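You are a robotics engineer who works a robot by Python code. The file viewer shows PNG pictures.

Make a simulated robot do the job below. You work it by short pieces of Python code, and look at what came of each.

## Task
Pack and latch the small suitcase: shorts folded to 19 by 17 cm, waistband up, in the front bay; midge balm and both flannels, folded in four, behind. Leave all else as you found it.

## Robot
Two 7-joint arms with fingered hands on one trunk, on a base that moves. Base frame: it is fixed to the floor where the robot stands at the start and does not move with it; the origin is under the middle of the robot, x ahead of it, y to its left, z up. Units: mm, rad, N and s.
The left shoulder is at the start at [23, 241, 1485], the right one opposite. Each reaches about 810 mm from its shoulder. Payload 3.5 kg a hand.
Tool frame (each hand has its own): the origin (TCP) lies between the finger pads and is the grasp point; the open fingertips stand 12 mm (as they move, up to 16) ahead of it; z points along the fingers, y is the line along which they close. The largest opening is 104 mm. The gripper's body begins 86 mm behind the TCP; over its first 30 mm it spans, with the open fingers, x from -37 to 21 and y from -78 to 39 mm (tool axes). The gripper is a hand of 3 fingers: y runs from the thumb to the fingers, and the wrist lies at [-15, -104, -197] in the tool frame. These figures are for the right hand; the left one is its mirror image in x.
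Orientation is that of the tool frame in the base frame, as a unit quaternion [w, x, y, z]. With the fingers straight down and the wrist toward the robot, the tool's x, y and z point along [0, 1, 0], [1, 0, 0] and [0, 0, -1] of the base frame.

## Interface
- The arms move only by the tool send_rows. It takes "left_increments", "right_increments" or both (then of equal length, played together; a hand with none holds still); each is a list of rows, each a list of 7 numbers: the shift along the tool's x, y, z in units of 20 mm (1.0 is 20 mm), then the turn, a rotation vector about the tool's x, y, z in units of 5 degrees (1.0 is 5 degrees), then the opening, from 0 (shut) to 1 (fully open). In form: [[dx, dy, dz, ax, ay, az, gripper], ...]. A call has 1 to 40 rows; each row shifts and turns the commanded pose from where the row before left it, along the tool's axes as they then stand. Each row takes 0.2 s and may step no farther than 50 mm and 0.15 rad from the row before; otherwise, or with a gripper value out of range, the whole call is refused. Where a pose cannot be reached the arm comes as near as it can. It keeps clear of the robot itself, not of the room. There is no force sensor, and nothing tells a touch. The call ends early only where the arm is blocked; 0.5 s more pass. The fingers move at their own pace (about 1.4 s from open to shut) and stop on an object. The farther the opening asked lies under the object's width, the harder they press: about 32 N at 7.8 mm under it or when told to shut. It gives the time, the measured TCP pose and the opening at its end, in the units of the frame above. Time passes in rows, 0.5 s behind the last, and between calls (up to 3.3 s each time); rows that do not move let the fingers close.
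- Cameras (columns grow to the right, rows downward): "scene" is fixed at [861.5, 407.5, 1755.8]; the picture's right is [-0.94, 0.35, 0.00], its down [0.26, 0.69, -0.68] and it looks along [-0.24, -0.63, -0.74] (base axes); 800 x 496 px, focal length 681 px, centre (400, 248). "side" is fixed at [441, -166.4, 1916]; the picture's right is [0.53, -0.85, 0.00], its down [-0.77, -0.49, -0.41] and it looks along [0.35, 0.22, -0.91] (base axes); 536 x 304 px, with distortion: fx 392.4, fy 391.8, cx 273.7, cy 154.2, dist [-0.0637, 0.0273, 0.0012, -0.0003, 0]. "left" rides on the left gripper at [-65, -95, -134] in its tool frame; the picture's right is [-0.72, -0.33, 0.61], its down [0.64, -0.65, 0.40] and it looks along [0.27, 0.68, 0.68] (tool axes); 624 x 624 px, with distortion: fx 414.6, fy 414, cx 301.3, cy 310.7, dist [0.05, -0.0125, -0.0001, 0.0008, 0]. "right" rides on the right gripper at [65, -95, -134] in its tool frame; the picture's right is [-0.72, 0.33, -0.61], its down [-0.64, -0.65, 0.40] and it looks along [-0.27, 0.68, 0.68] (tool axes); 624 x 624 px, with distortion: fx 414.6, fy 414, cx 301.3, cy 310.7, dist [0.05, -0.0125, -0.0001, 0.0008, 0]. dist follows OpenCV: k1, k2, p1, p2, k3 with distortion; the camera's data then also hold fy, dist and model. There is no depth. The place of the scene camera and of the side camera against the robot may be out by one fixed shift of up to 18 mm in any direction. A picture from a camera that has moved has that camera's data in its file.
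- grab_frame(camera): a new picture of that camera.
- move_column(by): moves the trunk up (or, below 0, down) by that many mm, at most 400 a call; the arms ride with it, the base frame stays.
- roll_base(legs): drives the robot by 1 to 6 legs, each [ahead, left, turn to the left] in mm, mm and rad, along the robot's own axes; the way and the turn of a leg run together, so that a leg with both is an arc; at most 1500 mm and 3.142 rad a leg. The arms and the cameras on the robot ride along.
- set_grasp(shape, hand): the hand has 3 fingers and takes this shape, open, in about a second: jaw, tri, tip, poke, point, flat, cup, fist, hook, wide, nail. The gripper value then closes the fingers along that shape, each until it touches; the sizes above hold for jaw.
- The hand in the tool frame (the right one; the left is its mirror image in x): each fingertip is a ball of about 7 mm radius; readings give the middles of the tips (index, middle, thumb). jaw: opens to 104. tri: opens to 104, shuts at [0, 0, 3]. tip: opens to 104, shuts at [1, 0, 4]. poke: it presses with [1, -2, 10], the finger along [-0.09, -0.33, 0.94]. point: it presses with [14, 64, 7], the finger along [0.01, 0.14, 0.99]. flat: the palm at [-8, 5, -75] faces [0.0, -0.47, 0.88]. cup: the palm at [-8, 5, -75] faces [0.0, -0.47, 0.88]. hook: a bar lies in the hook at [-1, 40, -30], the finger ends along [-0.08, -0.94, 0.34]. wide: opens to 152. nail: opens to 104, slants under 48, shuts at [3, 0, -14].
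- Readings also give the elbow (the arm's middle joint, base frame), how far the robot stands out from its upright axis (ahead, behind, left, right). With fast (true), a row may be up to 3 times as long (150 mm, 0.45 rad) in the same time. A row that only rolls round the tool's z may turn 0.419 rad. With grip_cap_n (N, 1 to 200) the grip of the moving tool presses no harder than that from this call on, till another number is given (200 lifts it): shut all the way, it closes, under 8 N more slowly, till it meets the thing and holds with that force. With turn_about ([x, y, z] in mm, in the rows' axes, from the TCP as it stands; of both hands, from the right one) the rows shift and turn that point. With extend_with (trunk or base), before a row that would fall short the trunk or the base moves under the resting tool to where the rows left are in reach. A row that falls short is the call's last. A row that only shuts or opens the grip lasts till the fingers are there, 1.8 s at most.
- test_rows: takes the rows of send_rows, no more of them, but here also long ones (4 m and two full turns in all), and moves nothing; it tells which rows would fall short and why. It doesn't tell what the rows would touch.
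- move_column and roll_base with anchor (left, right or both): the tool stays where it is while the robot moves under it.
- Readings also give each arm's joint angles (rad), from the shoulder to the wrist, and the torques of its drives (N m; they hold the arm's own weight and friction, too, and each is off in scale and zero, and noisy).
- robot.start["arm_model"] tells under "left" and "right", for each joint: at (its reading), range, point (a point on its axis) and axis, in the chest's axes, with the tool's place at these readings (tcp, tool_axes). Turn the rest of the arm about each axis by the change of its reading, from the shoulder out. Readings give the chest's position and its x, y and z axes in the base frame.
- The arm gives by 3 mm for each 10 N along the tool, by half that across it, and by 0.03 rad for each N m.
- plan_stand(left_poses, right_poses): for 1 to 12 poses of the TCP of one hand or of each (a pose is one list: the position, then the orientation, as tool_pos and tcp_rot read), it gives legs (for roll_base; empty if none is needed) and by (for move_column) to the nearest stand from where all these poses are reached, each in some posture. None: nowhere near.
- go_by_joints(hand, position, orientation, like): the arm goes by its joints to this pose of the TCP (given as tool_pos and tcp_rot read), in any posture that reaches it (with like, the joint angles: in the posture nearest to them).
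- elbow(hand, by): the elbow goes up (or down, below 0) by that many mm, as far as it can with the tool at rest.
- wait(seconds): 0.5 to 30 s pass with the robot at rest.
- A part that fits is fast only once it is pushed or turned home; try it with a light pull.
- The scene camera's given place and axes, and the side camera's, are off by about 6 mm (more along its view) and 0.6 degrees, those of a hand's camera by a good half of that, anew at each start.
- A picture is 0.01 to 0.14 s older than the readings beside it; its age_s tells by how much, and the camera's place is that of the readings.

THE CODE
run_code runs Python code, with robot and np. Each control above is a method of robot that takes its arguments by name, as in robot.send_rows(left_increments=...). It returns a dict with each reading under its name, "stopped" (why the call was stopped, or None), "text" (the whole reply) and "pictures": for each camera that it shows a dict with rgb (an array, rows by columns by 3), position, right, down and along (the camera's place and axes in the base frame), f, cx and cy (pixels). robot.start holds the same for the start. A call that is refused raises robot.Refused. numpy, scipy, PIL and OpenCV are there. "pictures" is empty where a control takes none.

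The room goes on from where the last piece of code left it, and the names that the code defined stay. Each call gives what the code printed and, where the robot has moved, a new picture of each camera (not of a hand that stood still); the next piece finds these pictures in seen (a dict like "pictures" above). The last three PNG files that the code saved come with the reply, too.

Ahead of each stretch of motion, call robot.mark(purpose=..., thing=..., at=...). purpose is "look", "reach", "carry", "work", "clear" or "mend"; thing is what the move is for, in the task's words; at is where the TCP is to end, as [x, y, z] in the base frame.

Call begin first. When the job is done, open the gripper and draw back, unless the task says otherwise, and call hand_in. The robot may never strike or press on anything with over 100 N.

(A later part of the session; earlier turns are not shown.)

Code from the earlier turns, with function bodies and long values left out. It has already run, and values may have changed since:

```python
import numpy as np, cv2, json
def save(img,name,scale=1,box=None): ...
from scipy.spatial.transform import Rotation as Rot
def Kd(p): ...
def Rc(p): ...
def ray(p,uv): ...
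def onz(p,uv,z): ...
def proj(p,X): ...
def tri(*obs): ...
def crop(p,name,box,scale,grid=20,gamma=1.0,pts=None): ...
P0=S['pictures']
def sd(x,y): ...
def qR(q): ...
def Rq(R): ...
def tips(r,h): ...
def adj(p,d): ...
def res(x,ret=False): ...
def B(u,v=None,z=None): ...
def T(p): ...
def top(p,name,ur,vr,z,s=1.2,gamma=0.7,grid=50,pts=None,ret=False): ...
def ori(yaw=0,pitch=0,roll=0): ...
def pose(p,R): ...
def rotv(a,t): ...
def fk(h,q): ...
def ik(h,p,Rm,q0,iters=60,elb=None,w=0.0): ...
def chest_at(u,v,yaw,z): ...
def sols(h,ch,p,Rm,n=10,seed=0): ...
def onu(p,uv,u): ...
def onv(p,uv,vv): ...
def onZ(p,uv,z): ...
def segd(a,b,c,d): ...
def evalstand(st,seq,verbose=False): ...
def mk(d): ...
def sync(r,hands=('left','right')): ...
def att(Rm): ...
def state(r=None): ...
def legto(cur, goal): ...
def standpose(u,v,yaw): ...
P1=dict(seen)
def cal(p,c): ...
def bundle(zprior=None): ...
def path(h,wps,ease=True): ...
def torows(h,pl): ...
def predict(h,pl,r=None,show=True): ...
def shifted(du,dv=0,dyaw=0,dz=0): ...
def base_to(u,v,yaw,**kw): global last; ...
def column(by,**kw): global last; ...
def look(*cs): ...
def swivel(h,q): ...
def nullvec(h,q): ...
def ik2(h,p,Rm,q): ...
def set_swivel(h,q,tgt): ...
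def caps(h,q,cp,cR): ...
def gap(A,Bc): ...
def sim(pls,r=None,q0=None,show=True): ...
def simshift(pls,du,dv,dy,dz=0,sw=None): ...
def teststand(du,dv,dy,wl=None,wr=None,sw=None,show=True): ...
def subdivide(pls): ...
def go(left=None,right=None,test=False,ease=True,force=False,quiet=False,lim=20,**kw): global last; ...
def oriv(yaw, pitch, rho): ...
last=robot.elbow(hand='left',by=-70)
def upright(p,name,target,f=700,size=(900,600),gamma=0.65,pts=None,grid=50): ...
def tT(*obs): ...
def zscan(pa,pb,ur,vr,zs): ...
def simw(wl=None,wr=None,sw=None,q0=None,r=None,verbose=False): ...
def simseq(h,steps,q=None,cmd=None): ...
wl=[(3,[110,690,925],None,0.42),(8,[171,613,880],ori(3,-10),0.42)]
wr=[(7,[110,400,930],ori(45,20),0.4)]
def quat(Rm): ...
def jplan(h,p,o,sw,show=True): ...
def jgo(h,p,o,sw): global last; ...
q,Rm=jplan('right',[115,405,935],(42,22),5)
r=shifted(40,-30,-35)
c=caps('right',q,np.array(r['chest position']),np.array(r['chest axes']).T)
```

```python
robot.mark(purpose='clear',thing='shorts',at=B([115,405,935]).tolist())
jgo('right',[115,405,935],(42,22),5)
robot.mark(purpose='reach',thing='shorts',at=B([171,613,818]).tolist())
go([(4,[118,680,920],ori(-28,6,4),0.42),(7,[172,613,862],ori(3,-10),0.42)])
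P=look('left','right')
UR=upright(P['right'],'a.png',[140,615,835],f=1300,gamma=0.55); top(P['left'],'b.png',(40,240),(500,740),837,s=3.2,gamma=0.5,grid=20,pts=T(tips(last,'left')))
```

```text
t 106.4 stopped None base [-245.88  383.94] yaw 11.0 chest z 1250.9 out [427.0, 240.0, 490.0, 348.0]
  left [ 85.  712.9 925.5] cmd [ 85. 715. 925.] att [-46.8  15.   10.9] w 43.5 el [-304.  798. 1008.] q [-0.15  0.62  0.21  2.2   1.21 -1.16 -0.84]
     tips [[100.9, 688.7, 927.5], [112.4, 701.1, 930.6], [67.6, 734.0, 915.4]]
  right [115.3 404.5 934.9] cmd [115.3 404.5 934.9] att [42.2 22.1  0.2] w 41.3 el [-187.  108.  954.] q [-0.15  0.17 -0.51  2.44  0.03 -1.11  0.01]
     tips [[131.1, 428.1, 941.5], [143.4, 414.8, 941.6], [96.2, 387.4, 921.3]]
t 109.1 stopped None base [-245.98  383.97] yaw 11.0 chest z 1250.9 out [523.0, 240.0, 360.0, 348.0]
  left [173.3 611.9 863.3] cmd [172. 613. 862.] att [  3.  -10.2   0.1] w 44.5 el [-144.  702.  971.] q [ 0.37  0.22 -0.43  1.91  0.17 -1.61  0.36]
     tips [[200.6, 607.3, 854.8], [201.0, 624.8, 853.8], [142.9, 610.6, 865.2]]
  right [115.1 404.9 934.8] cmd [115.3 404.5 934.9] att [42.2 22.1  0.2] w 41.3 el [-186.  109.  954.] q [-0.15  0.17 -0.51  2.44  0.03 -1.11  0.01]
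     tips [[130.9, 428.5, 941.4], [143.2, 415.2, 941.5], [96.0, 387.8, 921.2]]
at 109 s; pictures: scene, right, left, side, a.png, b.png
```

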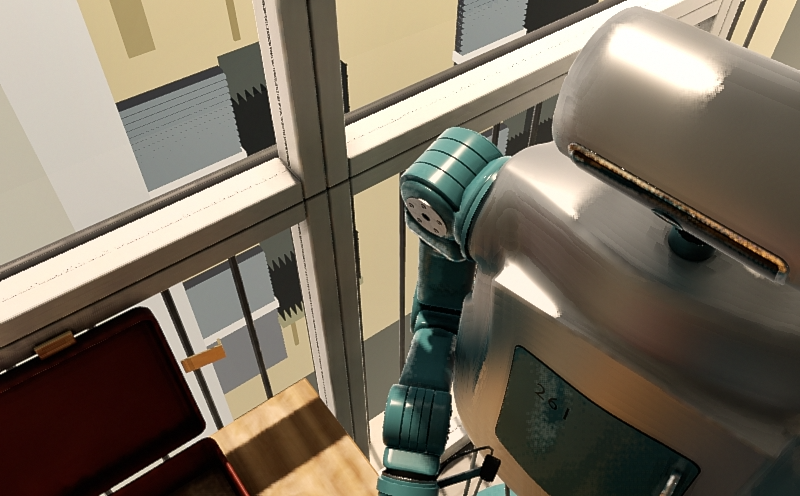

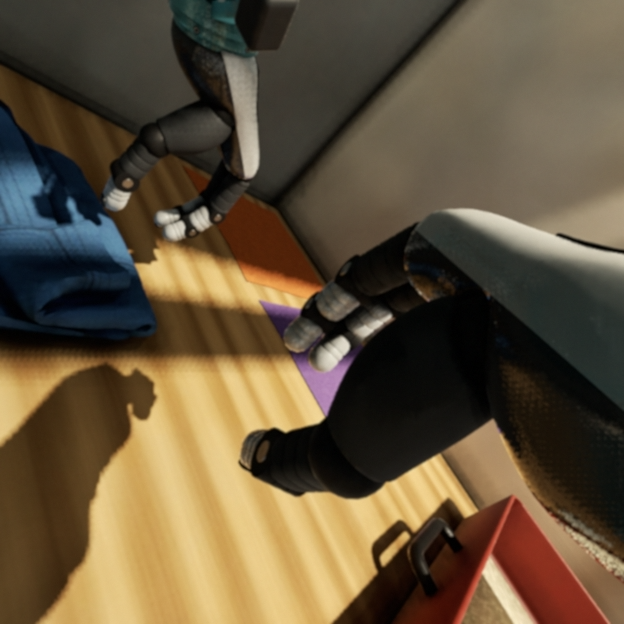

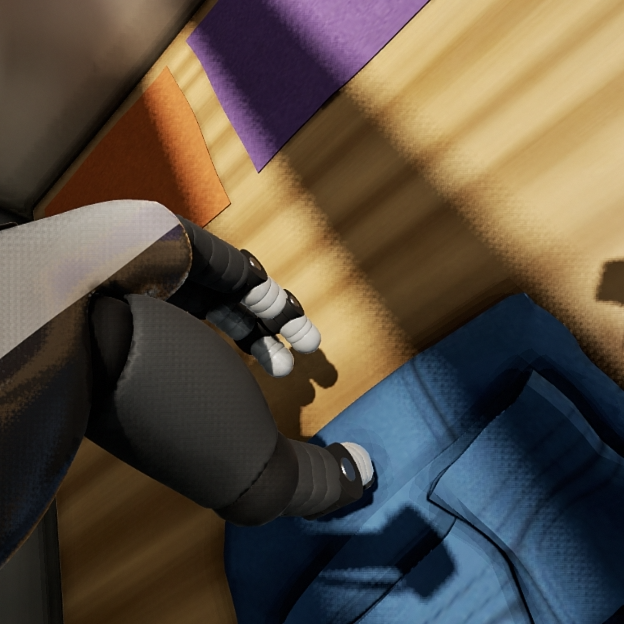

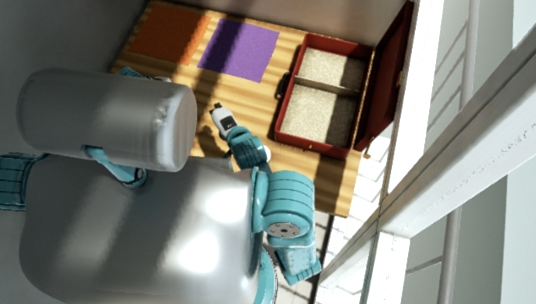

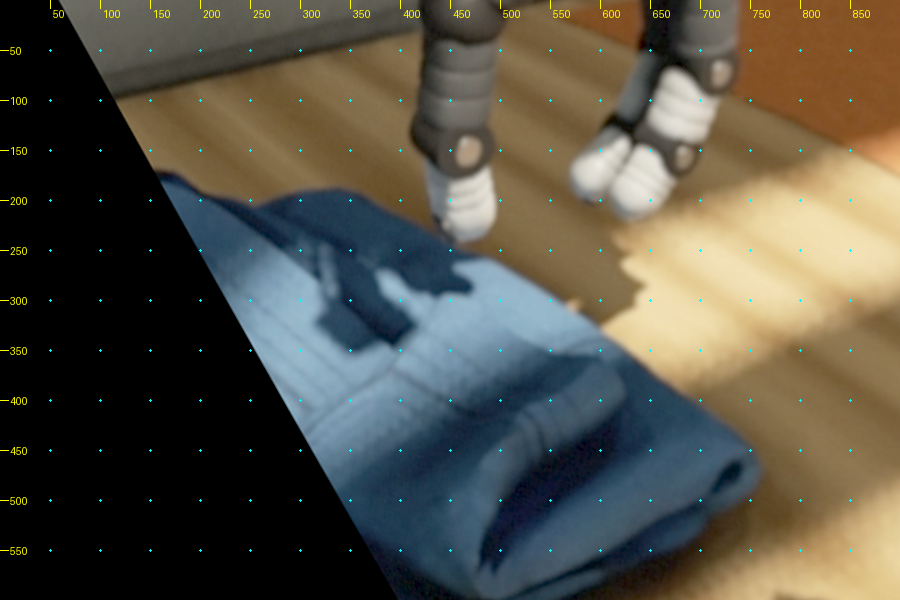

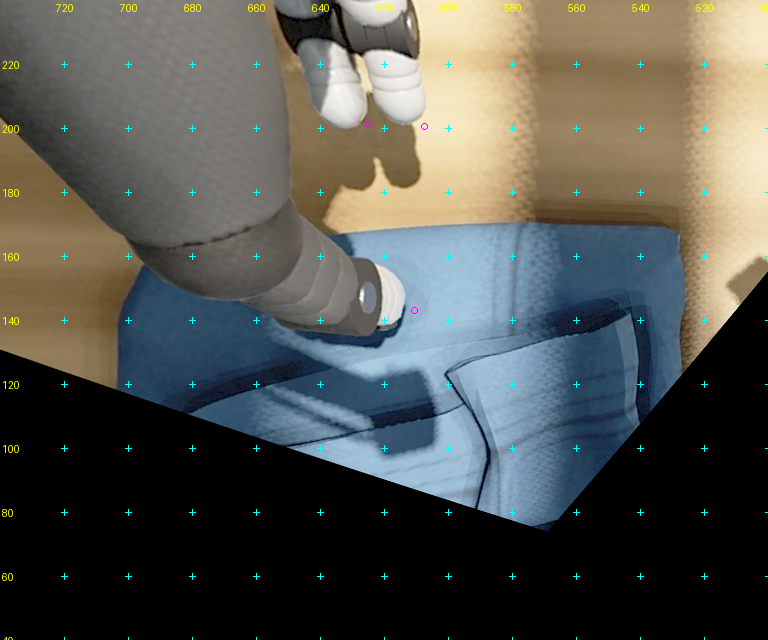

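```python
go([(4,[170,613,818],None,None)])
go([(2,[160,613,818],None,0.0),(3,None,None,None)],grip_cap_n=20)
robot.mark(purpose='carry',thing='shorts',at=B([303,105,830]).tolist())
go([(4,[150,612,862],ori(3,-4),None)])
P=look('left','right')
UR=upright(P['right'],'a.png',[140,615,835],f=1100,gamma=0.55)
```

```text
t 110.3 stopped None base [-245.88  383.94] yaw 11.0 chest z 1250.9 out [521.0, 240.0, 360.0, 348.0]
  left [170.4 611.4 816.9] cmd [170. 613. 818.] att [  3.  -10.2   0.1] w 44.5 el [-157.  701.  963.] q [ 0.31  0.23 -0.45  1.81  0.14 -1.46  0.35]
     tips [[197.7, 606.8, 808.4], [198.1, 624.3, 807.4], [139.9, 610.1, 818.8]]
  right [115.2 404.8 934.7] cmd [115.3 404.5 934.9] att [42.2 22.1  0.2] w 41.3 el [-186.  109.  954.] q [-0.15  0.17 -0.51  2.44  0.03 -1.11  0.01]
     tips [[131.0, 428.5, 941.3], [143.3, 415.1, 941.4], [96.1, 387.7, 921.1]]
t 111.9 stopped None base [-245.88  383.94] yaw 11.0 chest z 1250.9 out [500.0, 240.0, 364.0, 348.0]
  left [160.3 611.8 817.9] cmd [160. 613. 818.] att [  3.  -10.1   0. ] w 9.9 el [-165.  703.  961.] q [ 0.29  0.24 -0.45  1.85  0.14 -1.48  0.36]
     tips [[171.2, 606.5, 812.0], [165.5, 622.7, 813.3], [142.7, 611.7, 817.7]]
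  right [115.1 404.9 934.7] cmd [115.3 404.5 934.9] att [42.2 22.1  0.2] w 41.3 el [-186.  109.  954.] q [-0.15  0.17 -0.51  2.44  0.03 -1.11  0.01]
     tips [[130.9, 428.5, 941.3], [143.2, 415.2, 941.4], [96.0, 387.8, 921.1]]
t 113.4 stopped None base [-245.88  383.94] yaw 11.0 chest z 1250.9 out [481.0, 240.0, 375.0, 348.0]
  left [150.3 610.  860.4] cmd [150. 612. 862.] att [ 3.1 -4.1  0.3] w 0.0 el [-183.  708.  963.] q [ 0.24  0.27 -0.43  2.06  0.11 -1.53  0.38]
     tips [[153.4, 604.2, 856.1], [151.8, 620.7, 855.6], [136.0, 610.1, 858.0]]
  right [115.2 404.8 934.7] cmd [115.3 404.5 934.9] att [42.2 22.1  0.2] w 41.3 el [-186.  109.  954.] q [-0.15  0.17 -0.51  2.44  0.03 -1.11  0.01]
     tips [[131.0, 428.5, 941.3], [143.3, 415.1, 941.4], [96.1, 387.7, 921.1]]
at 114 s; pictures: scene, left, side, a.png
```

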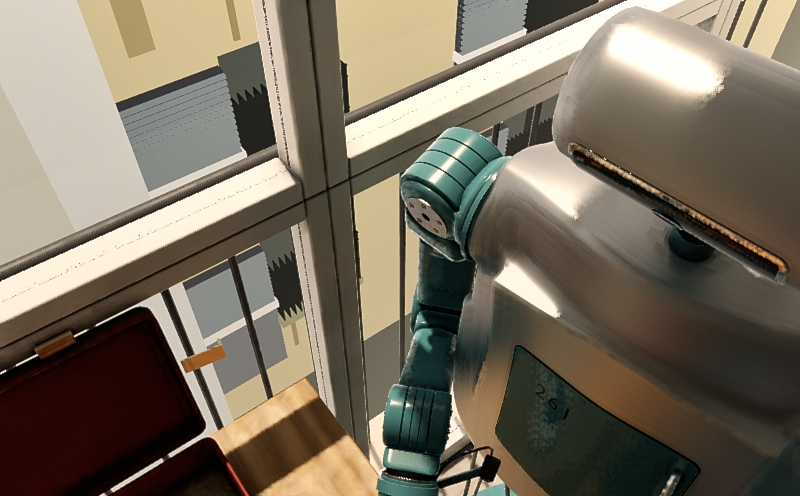

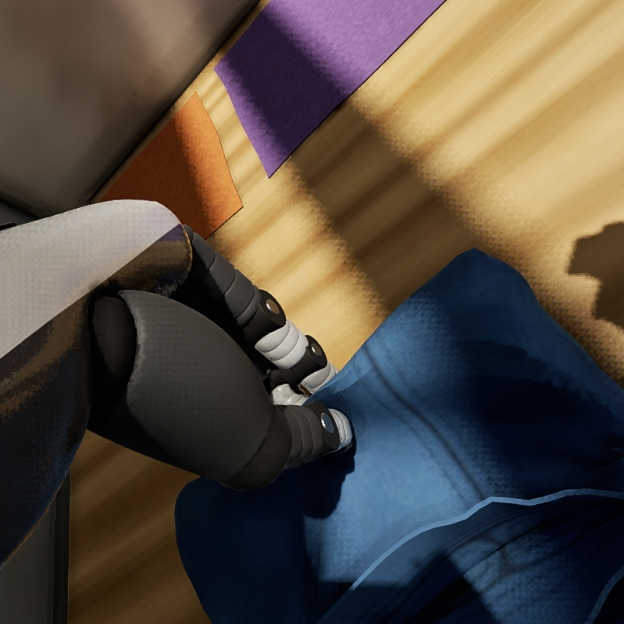

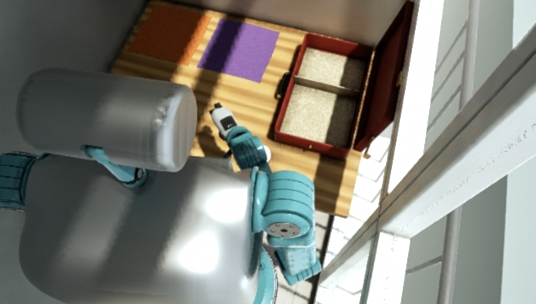

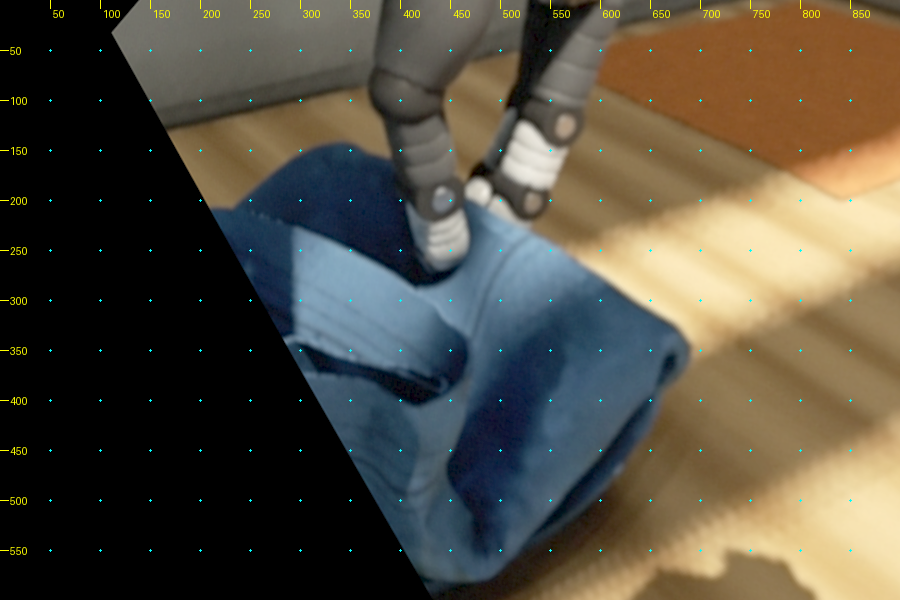

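```python
go([(7,[170,595,985],ori(-5,8),None)])
P=look('left','right')
UR=upright(P['right'],'a.png',[160,600,900],f=800,size=(800,700),gamma=0.55); UL=upright(P['left'],'b.png',[160,595,900],f=600,size=(800,700),gamma=0.55)
```

```text
t 116.0 stopped None base [-245.88  383.94] yaw 11.0 chest z 1250.9 out [488.0, 240.0, 371.0, 348.0]
  left [170.4 592.8 985.4] cmd [170. 595. 985.] att [-4.5  7.8  0.1] w 0.0 el [-141.  713.  977.] q [ 0.4   0.26 -0.41  2.3   0.2  -1.68  0.32]
     tips [[173.5, 586.6, 981.7], [174.3, 603.0, 981.1], [157.1, 594.7, 980.1]]
  right [115.2 404.8 934.6] cmd [115.3 404.5 934.9] att [42.2 22.1  0.2] w 41.3 el [-186.  109.  954.] q [-0.15  0.17 -0.51  2.44  0.03 -1.11  0.01]
     tips [[131.0, 428.5, 941.2], [143.3, 415.1, 941.3], [96.1, 387.7, 921.0]]
at 116 s; pictures: scene, left, side, a.png, b.png
```

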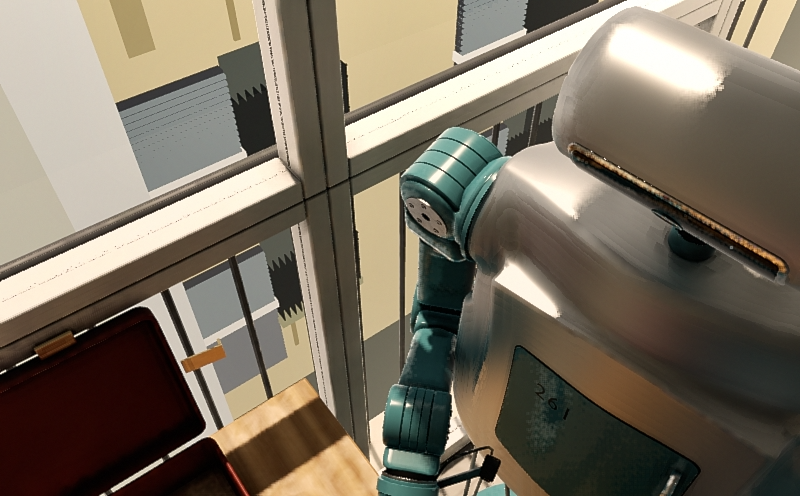

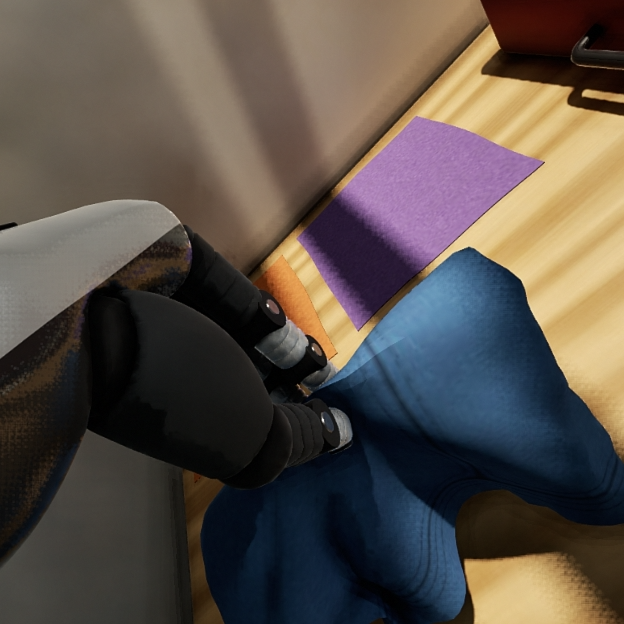

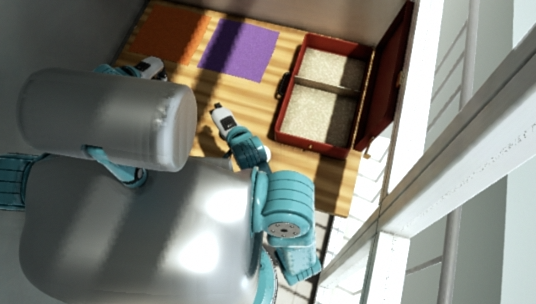

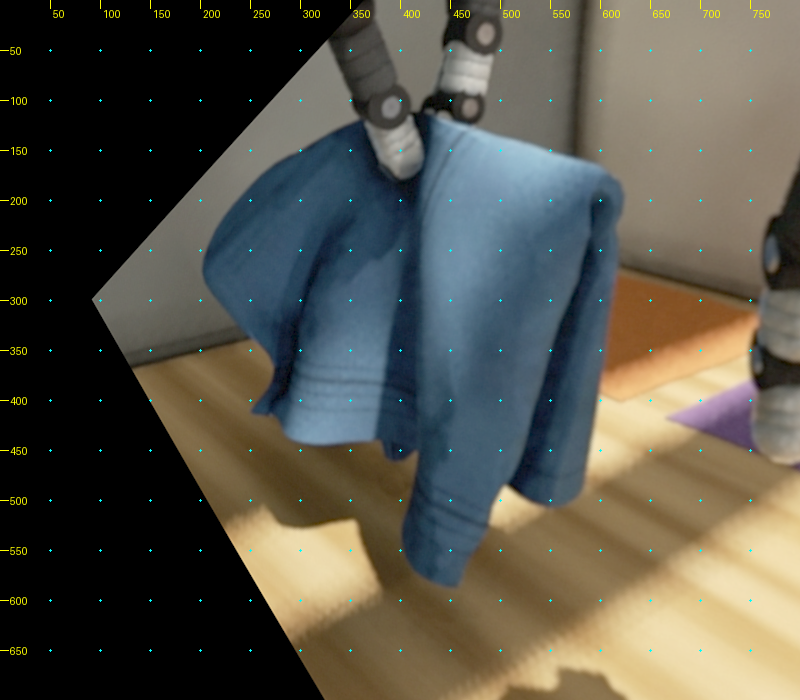

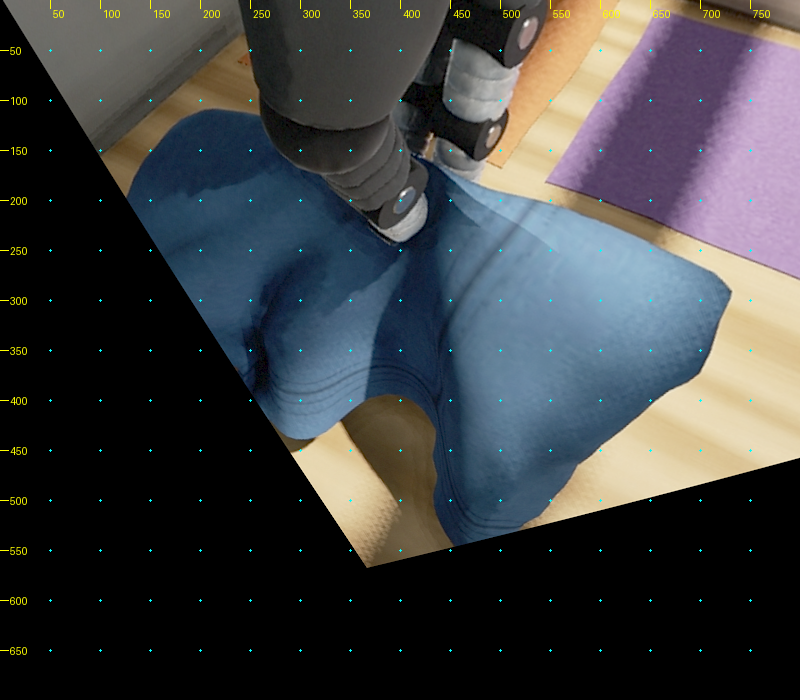

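```python
for a in [(445,587),(550,505),(330,443),(205,265),(620,195),(255,412)]:
    o,v=ray(UR,a)
    print(a,[ (T(o+v*s).round().tolist(),proj(UL,o+v*s).round().tolist()) for s in (250,275,300,325,350,375)])
print(tT((UR,(620,195)),(UL,(730,292))), tT((UR,(330,443)),(UL,(305,438))), tT((UR,(205,265)),(UL,(140,160))))
```

```text
(445, 587) [([99.0, 502.0, 870.0], [545.0, 639.0]), ([112.0, 517.0, 854.0], [515.0, 588.0]), ([125.0, 531.0, 839.0], [491.0, 547.0]), ([139.0, 546.0, 823.0], [470.0, 512.0]), ([152.0, 560.0, 808.0], [453.0, 483.0]), ([165.0, 574.0, 792.0], [438.0, 458.0])]
(550, 505) [([130.0, 491.0, 891.0], [626.0, 562.0]), ([147.0, 504.0, 878.0], [595.0, 510.0]), ([163.0, 517.0, 865.0], [569.0, 468.0]), ([180.0, 531.0, 851.0], [547.0, 432.0]), ([196.0, 544.0, 838.0], [529.0, 402.0]), ([213.0, 557.0, 825.0], [513.0, 376.0])]
(330, 443) [([86.0, 543.0, 906.0], [431.0, 599.0]), ([98.0, 561.0, 894.0], [398.0, 542.0]), ([110.0, 579.0, 882.0], [371.0, 494.0]), ([122.0, 598.0, 870.0], [348.0, 455.0]), ([134.0, 616.0, 858.0], [329.0, 422.0]), ([146.0, 635.0, 846.0], [312.0, 393.0])]
(205, 265) [([66.0, 578.0, 958.0], [265.0, 568.0]), ([76.0, 599.0, 952.0], [223.0, 492.0]), ([86.0, 621.0, 945.0], [189.0, 430.0]), ([96.0, 643.0, 938.0], [160.0, 378.0]), ([107.0, 665.0, 932.0], [136.0, 335.0]), ([117.0, 687.0, 925.0], [115.0, 297.0])]
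(620, 195) [([165.0, 502.0, 979.0], [749.0, 338.0]), ([185.0, 517.0, 974.0], [704.0, 267.0]), ([205.0, 531.0, 970.0], [667.0, 210.0]), ([225.0, 545.0, 965.0], [636.0, 162.0]), ([245.0, 560.0, 961.0], [609.0, 121.0]), ([265.0, 574.0, 956.0], [587.0, 87.0])]
(255, 412) [([69.0, 558.0, 916.0], [356.0, 621.0]), ([80.0, 578.0, 905.0], [322.0, 559.0]), ([90.0, 598.0, 894.0], [293.0, 508.0]), ([100.0, 618.0, 883.0], [270.0, 466.0]), ([111.0, 638.0, 872.0], [249.0, 430.0]), ([121.0, 658.0, 861.0], [232.0, 400.0])]
(array([176.6, 509.7, 976.9]), array([1., 1.])) (array([127.6, 617.4, 859.1]), array([6.1, 6.1])) (array([163.7, 744.9, 909.5]), array([19., 19.]))
at 116 s; pictures: none, as the robot has not moved
```

```python
go([(7,[250,545,1058],ori(-45,18),None)])
base_to(-206,354,-24)
P=look('left','right','side')
crop(P['side'],'a.png',(200,0,480,220),3.5,grid=20,gamma=0.7)
UR=upright(P['right'],'b.png',[290,190,950],f=600,size=(800,700),gamma=0.55)
```

```text
rows split 7 8
t 120.8 stopped None base [-245.88  383.94] yaw 11.0 chest z 1250.9 out [553.0, 240.0, 369.0, 348.0]
  left [ 252.8  542.  1056.7] cmd [ 250.  545. 1058.] att [-44.5  17.9  -0.2] w 0.0 el [ -56.  732. 1031.] q [ 0.74  0.25 -0.34  1.88  0.91 -1.45 -0.27]
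     tips [[251.5, 534.8, 1053.8], [262.2, 548.1, 1052.6], [242.6, 550.2, 1049.0]]
  right [115.3 404.9 934.6] cmd [115.3 404.5 934.9] att [42.2 22.1  0.2] w 41.3 el [-186.  109.  954.] q [-0.15  0.17 -0.51  2.44  0.03 -1.11  0.01]
     tips [[131.0, 428.6, 941.2], [143.4, 415.2, 941.3], [96.1, 387.8, 921.0]]
t 123.0 stopped None base [-202.65  351.74] yaw -23.2 chest z 1251.1 out [552.0, 240.0, 369.0, 348.0]
  left [ 295.6  205.2 1057.2] cmd [ 295.6  205.2 1057.2] att [-78.7  18.   -0.1] w 0.0 el [ 151.  536. 1029.] q [ 0.74  0.25 -0.34  1.88  0.91 -1.45 -0.27]
     tips [[292.1, 199.1, 1054.8], [306.4, 206.1, 1053.7], [291.7, 216.1, 1049.9]]
  right [104.  168.1 935.8] cmd [104.  168.1 935.8] att [ 7.8 22.1  0.1] w 41.3 el [-312.   93.  953.] q [-0.15  0.17 -0.51  2.44  0.03 -1.11  0.01]
     tips [[130.4, 178.7, 942.4], [133.0, 160.7, 942.5], [78.6, 164.8, 922.2]]
at 123 s; pictures: scene, right, left, side, a.png, b.png
```

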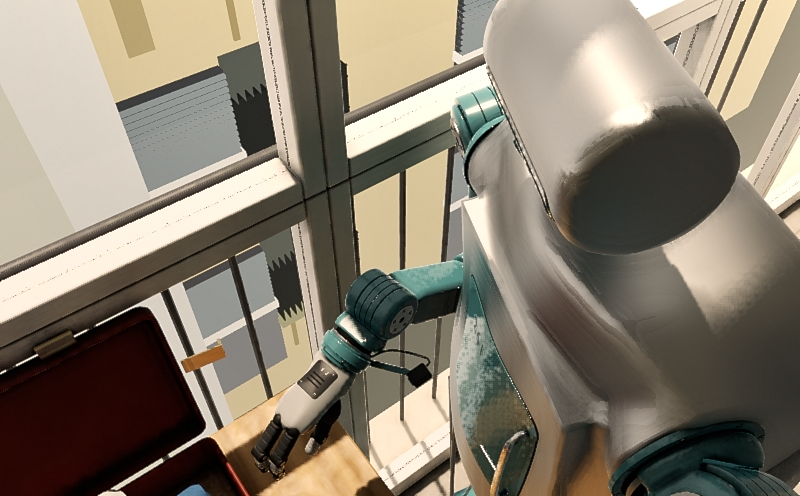

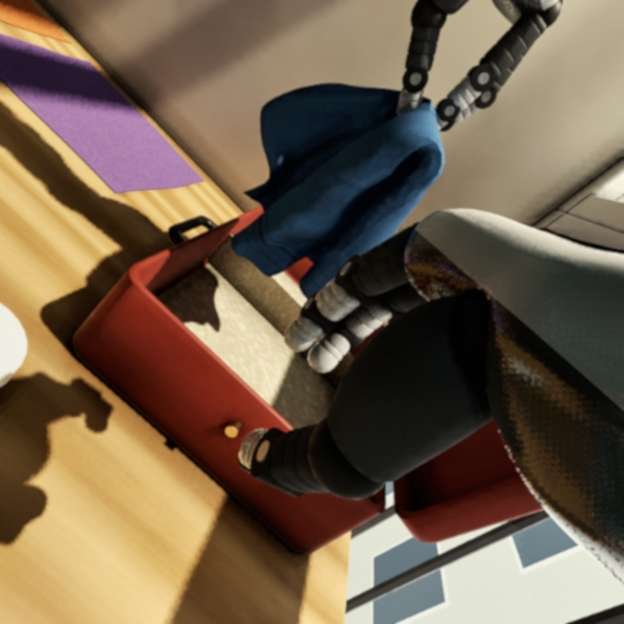

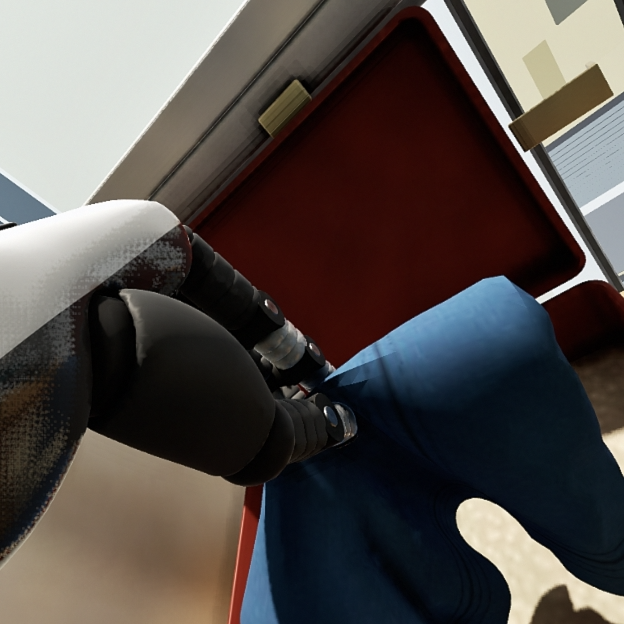

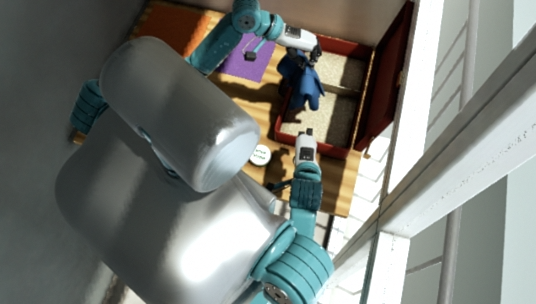

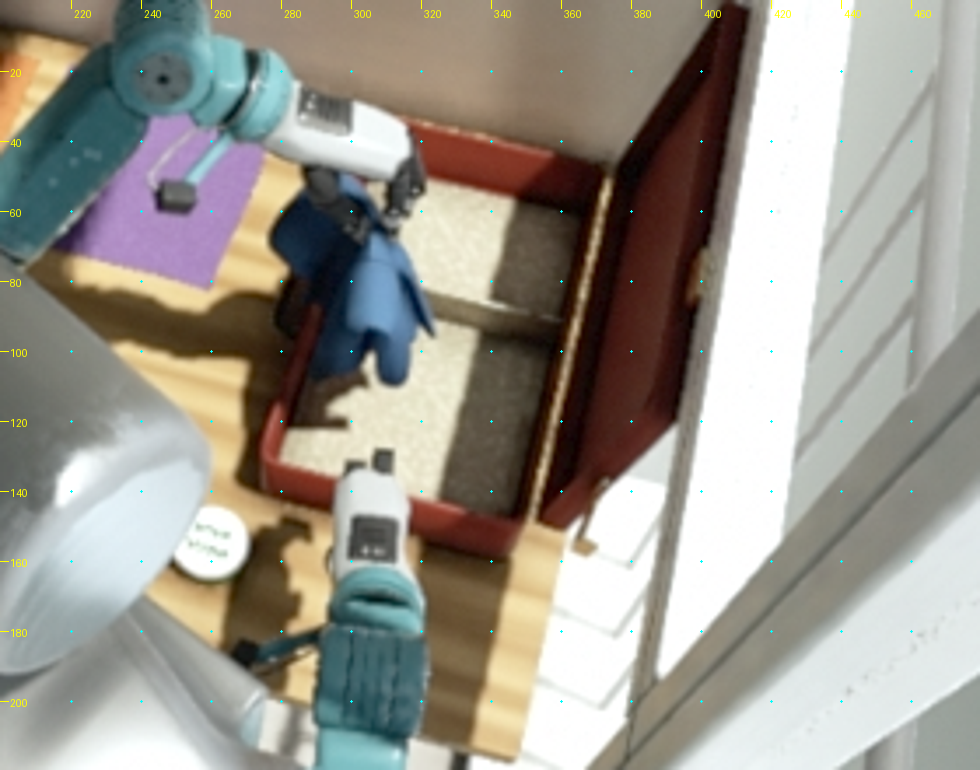

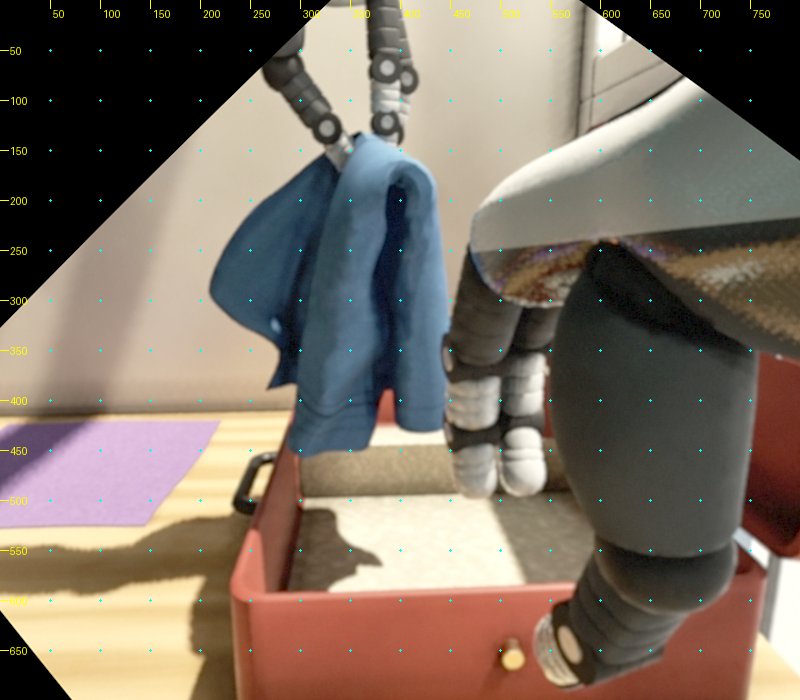

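```python
S=P['side']
print('bulge',tT((UR,(210,290)),(S,(277,67))))
print('R waist corner',tT((UR,(292,452)),(S,(291,106))))
print('R fold corner',tT((UR,(410,165)),(S,(303,94))))
print('R hem',tT((UR,(420,430)),(S,(312,109))))
print('floor/divider base', [onu(UR,p,398).round() for p in [(302,496),(440,494),(310,447),(440,446)]])
print('front rim', [onZ(UR,p,880).round() for p in [(240,597),(255,592),(540,588)]])
print('stud',tT((UR,(512,657)),(cal(P0['side'],'side'),(310,146.5))))
top(S,'a.png',(130,620),(-20,340),810,s=1.8,gamma=0.7)
UL=upright(P['left'],'b.png',[300,130,950],f=420,size=(900,700),gamma=0.5)
```

```text
bulge (array([319.1, 299.8, 981.8]), array([1.4, 1.4]))
R waist corner (array([248.5, 242. , 906.5]), array([6.6, 6.6]))
R fold corner (array([ 209.5,  195.3, 1045.8]), array([3.5, 3.5]))
R hem (array([252.3, 177.5, 914.4]), array([4.7, 4.7]))
floor/divider base [array([398., 260., 808.]), array([398., 150., 806.]), array([398., 252., 849.]), array([398., 150., 847.])]
front rim [array([167., 262., 880.]), array([170., 256., 880.]), array([165., 143., 880.])]
stud (array([163.4, 152.6, 849. ]), array([0.7, 0.7]))
at 123 s; pictures: a.png, b.png
```

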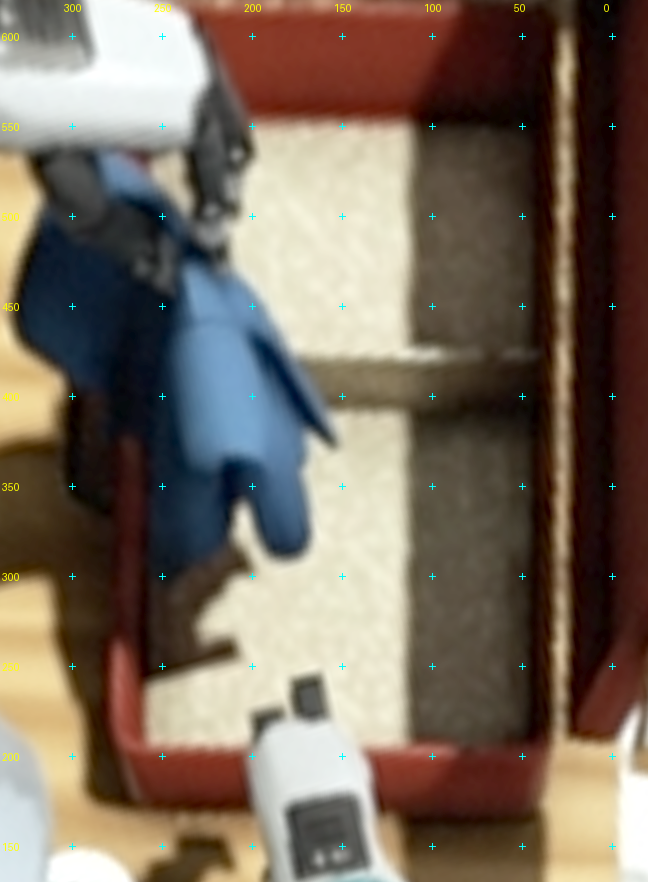

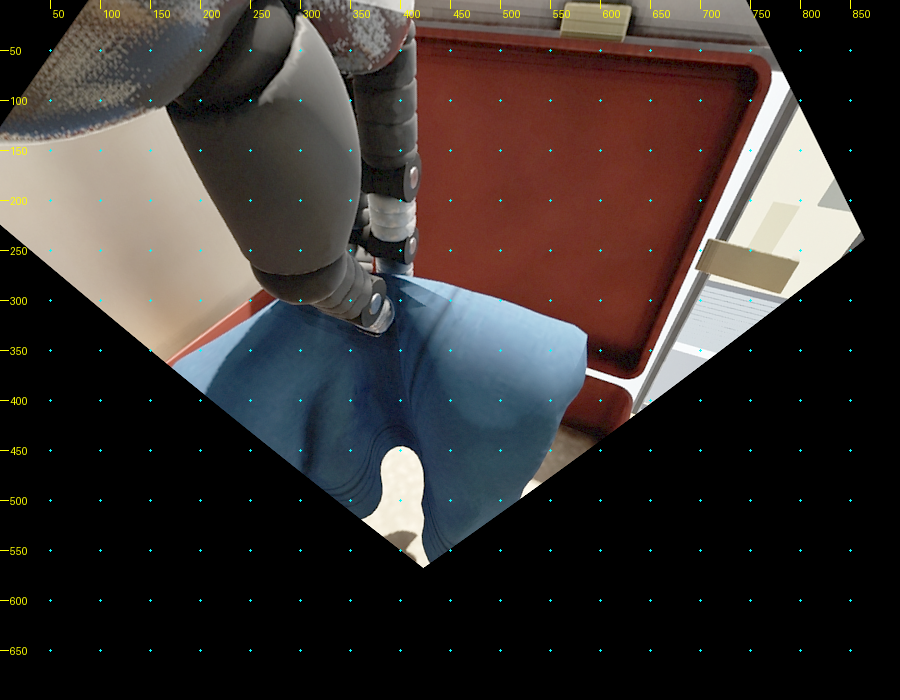

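```python
wl=[(5,[290,305,1030],ori(-88,10),None),(3,[290,305,985],ori(-90,5),None),(4,[290,250,935],ori(-90,3),None),(4,[292,190,888],None,None),(4,[294,140,858],None,None),(4,[295,102,835],ori(-90,5),None)]
go(wl,test=True)
```

```text
every row is in reach
 sim {'wall': 238.0, 'win': 81.0, 'back': 265.0, 'gap': 64.0, 'mg': 0.4, 'low': 893.0}
    left end el [ 141.  445. 1049.] wr [ 310.  223. 1022.] [ 0.87 -0.   -0.72  0.93  0.96 -0.98 -0.75] swivel 32.0
at 126 s; pictures: scene, side
```

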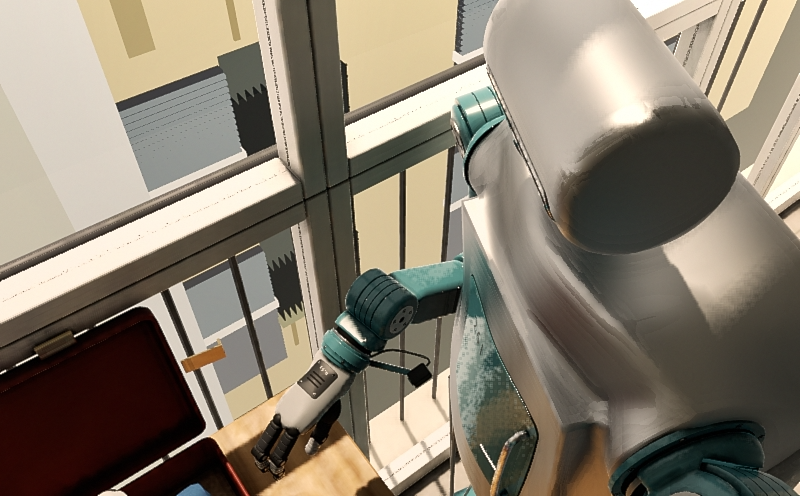

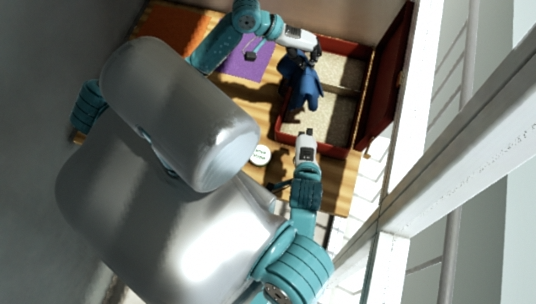

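```python
robot.mark(purpose='carry',thing='shorts',at=B([295,102,835]).tolist())
go([(5,[290,315,1035],ori(-88,10),None),(3,[290,312,988],ori(-90,5),None),(4,[290,255,938],ori(-90,3),None),(4,[291,190,890],None,None)])
P=look('left','right','side')
crop(P['side'],'a.png',(240,40,400,180),5,grid=20,gamma=0.6)
UR=upright(P['right'],'b.png',[290,220,880],f=900,size=(800,600),gamma=0.55)
```

```text
t 129.3 stopped None base [-202.55  351.71] yaw -23.2 chest z 1251.0 out [555.0, 240.0, 363.0, 348.0]
  left [290.3 190.8 888.3] cmd [291. 190. 890.] att [-89.9   2.6  -0.2] w 0.0 el [ 138.  522. 1022.] q [ 0.72  0.22 -0.58  1.45  0.91 -1.3  -0.6 ]
     tips [[285.6, 186.3, 884.6], [301.0, 190.5, 884.6], [288.6, 203.8, 884.3]]
  right [104.4 168.  935.6] cmd [104.  168.1 935.8] att [ 7.8 22.1  0.1] w 41.3 el [-312.   93.  953.] q [-0.15  0.17 -0.51  2.44  0.03 -1.11  0.01]
     tips [[130.8, 178.6, 942.2], [133.4, 160.6, 942.3], [78.9, 164.7, 922.0]]
at 130 s; pictures: scene, left, side, a.png, b.png
```

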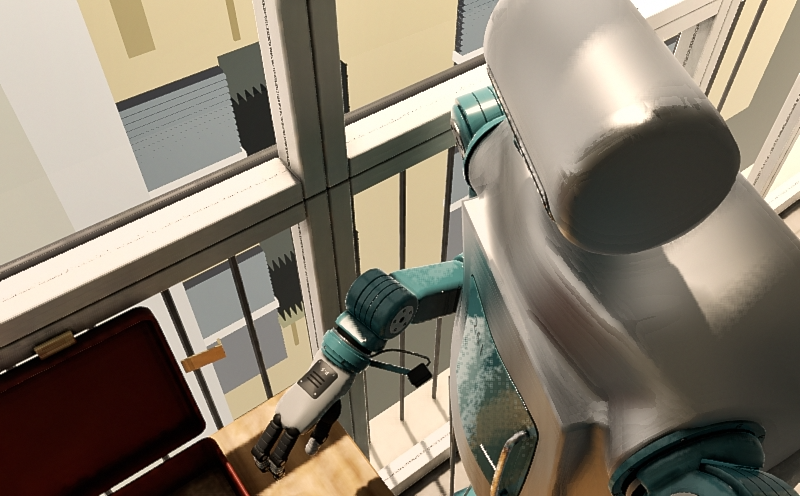

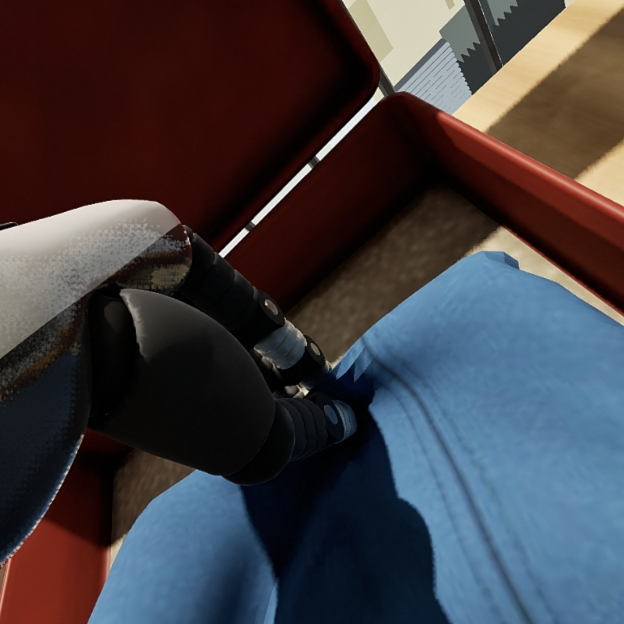

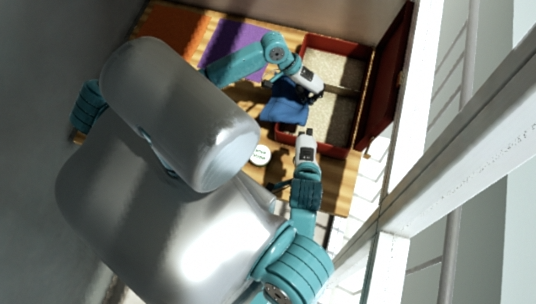

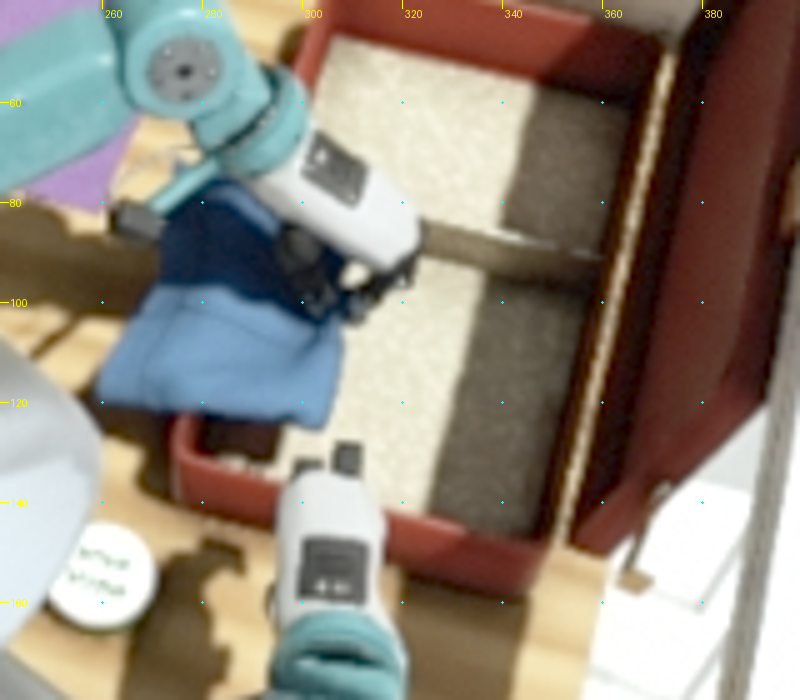

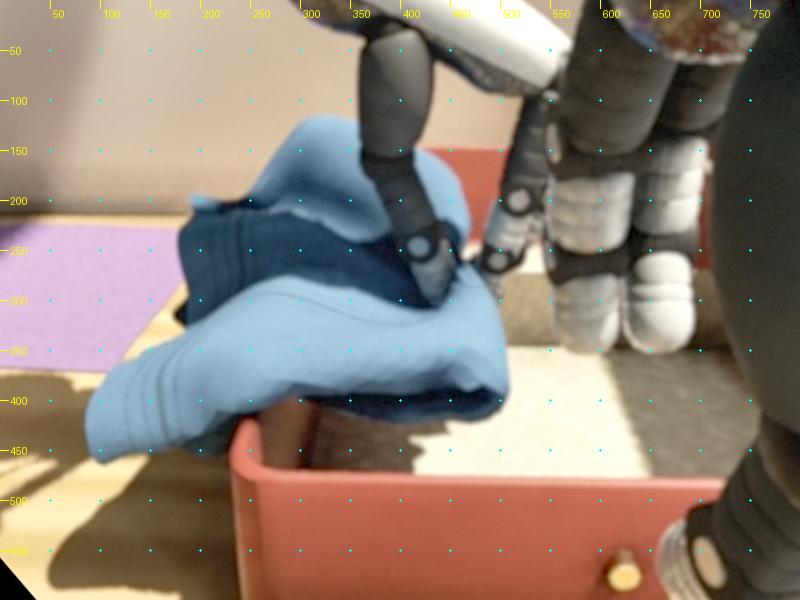

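```python
go([(4,[292,135,860],None,None),(4,[293,95,832],ori(-90,5),None)])
P=look('left','right','side')
crop(P['side'],'a.png',(240,40,400,180),5,grid=20,gamma=0.6)
UR=upright(P['right'],'b.png',[290,170,860],f=900,size=(800,600),gamma=0.55)
```

```text
t 131.6 stopped None base [-202.55  351.71] yaw -23.2 chest z 1250.9 out [593.0, 240.0, 303.0, 347.0]
  left [294.9  97.3 832.6] cmd [293.  95. 832.] att [-90.3   5.1  -0. ] w 0.0 el [ 137.  436. 1047.] q [ 0.87 -0.03 -0.69  0.9   0.93 -0.99 -0.77]
     tips [[290.1, 92.7, 829.1], [305.6, 96.8, 828.9], [293.2, 110.1, 828.0]]
  right [104.3 168.1 935.7] cmd [104.  168.1 935.8] att [ 7.8 22.1  0.1] w 41.3 el [-312.   93.  953.] q [-0.15  0.17 -0.51  2.44  0.03 -1.11  0.01]
     tips [[130.7, 178.7, 942.3], [133.3, 160.7, 942.4], [78.9, 164.8, 922.1]]
at 132 s; pictures: scene, left, side, a.png, b.png
```

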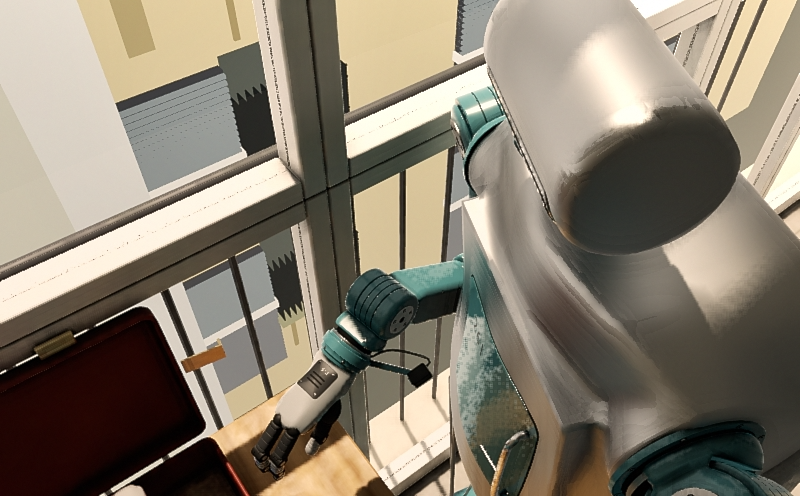

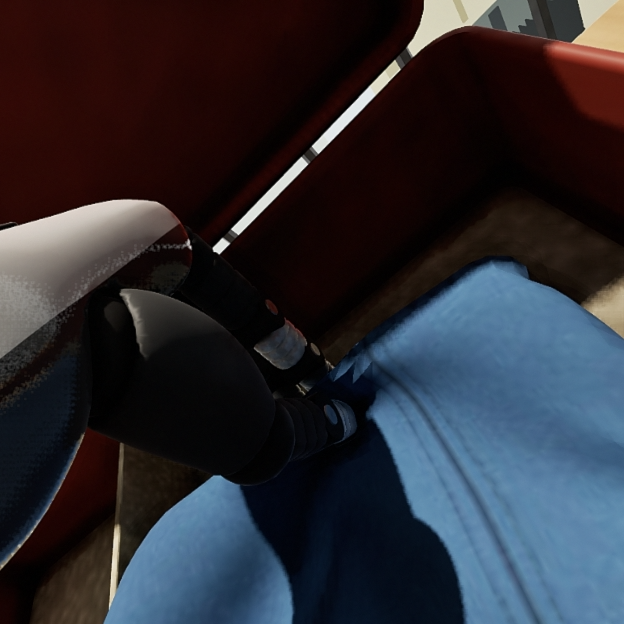

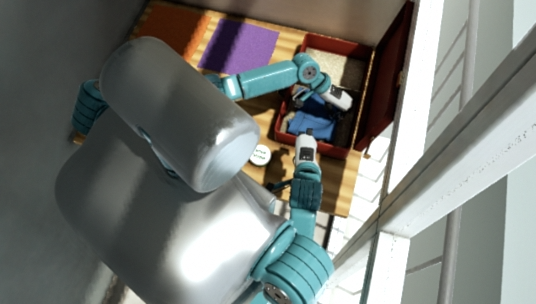

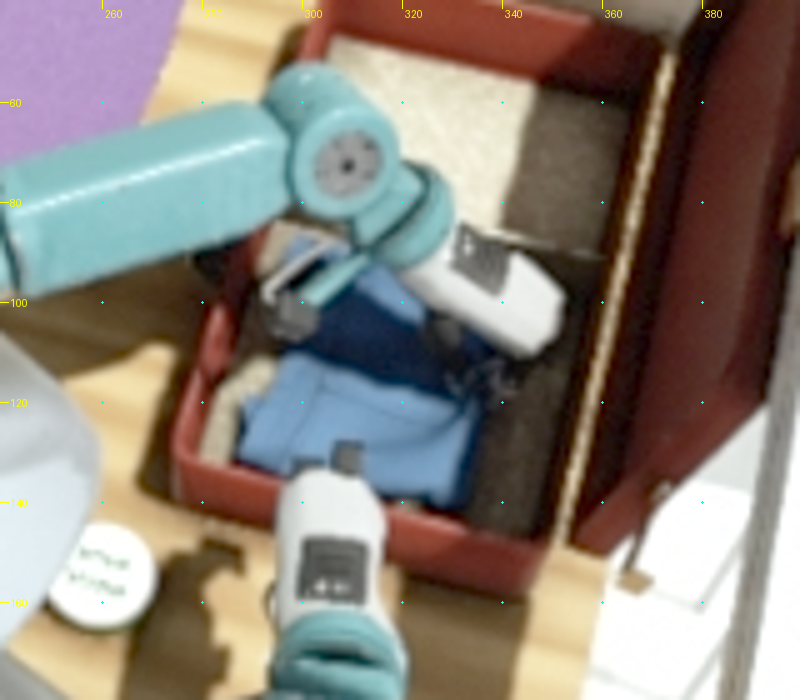

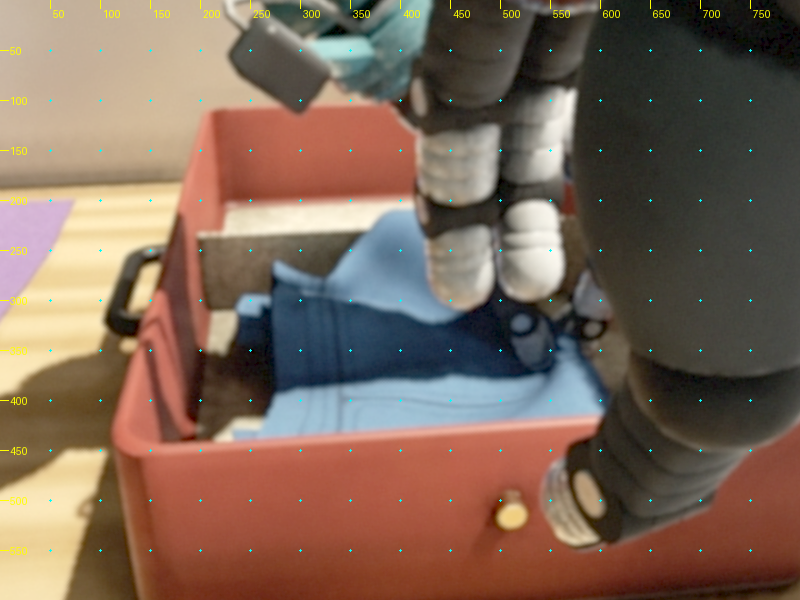

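```python
robot.mark(purpose='clear',thing='shorts',at=B([330,235,965]).tolist())
go([(3,[293,98,836],None,0.3),(4,[295,110,905],None,0.35),(6,[330,235,965],ori(-88,0),0.5)])
P=look('left','right','side')
top(P['side'],'a.png',(150,430),(20,300),835,s=2.8,gamma=0.6,grid=20)
top(P['left'],'b.png',(150,430),(20,300),835,s=2.8,gamma=0.5,grid=20)
UR=upright(P['right'],'c.png',[290,170,860],f=900,size=(800,600),gamma=0.55)
```

```text
t 135.4 stopped None base [-202.58  351.61] yaw -23.2 chest z 1250.9 out [582.0, 240.0, 402.0, 348.0]
  left [328.7 232.7 966.7] cmd [330. 235. 965.] att [-88.3   0.2  -0.1] w 51.4 el [ 178.  546. 1062.] q [ 0.88  0.35 -0.56  1.52  1.03 -1.46 -0.51]
     tips [[323.2, 199.5, 963.1], [340.9, 200.0, 961.9], [328.1, 266.0, 964.0]]
  right [104.3 167.9 935.6] cmd [104.  168.1 935.8] att [ 7.8 22.1  0.1] w 41.3 el [-312.   93.  953.] q [-0.15  0.17 -0.51  2.44  0.03 -1.11  0.01]
     tips [[130.6, 178.5, 942.2], [133.3, 160.5, 942.3], [78.8, 164.6, 922.0]]
at 135 s; pictures: scene, left, side, a.png, b.png, c.png
```

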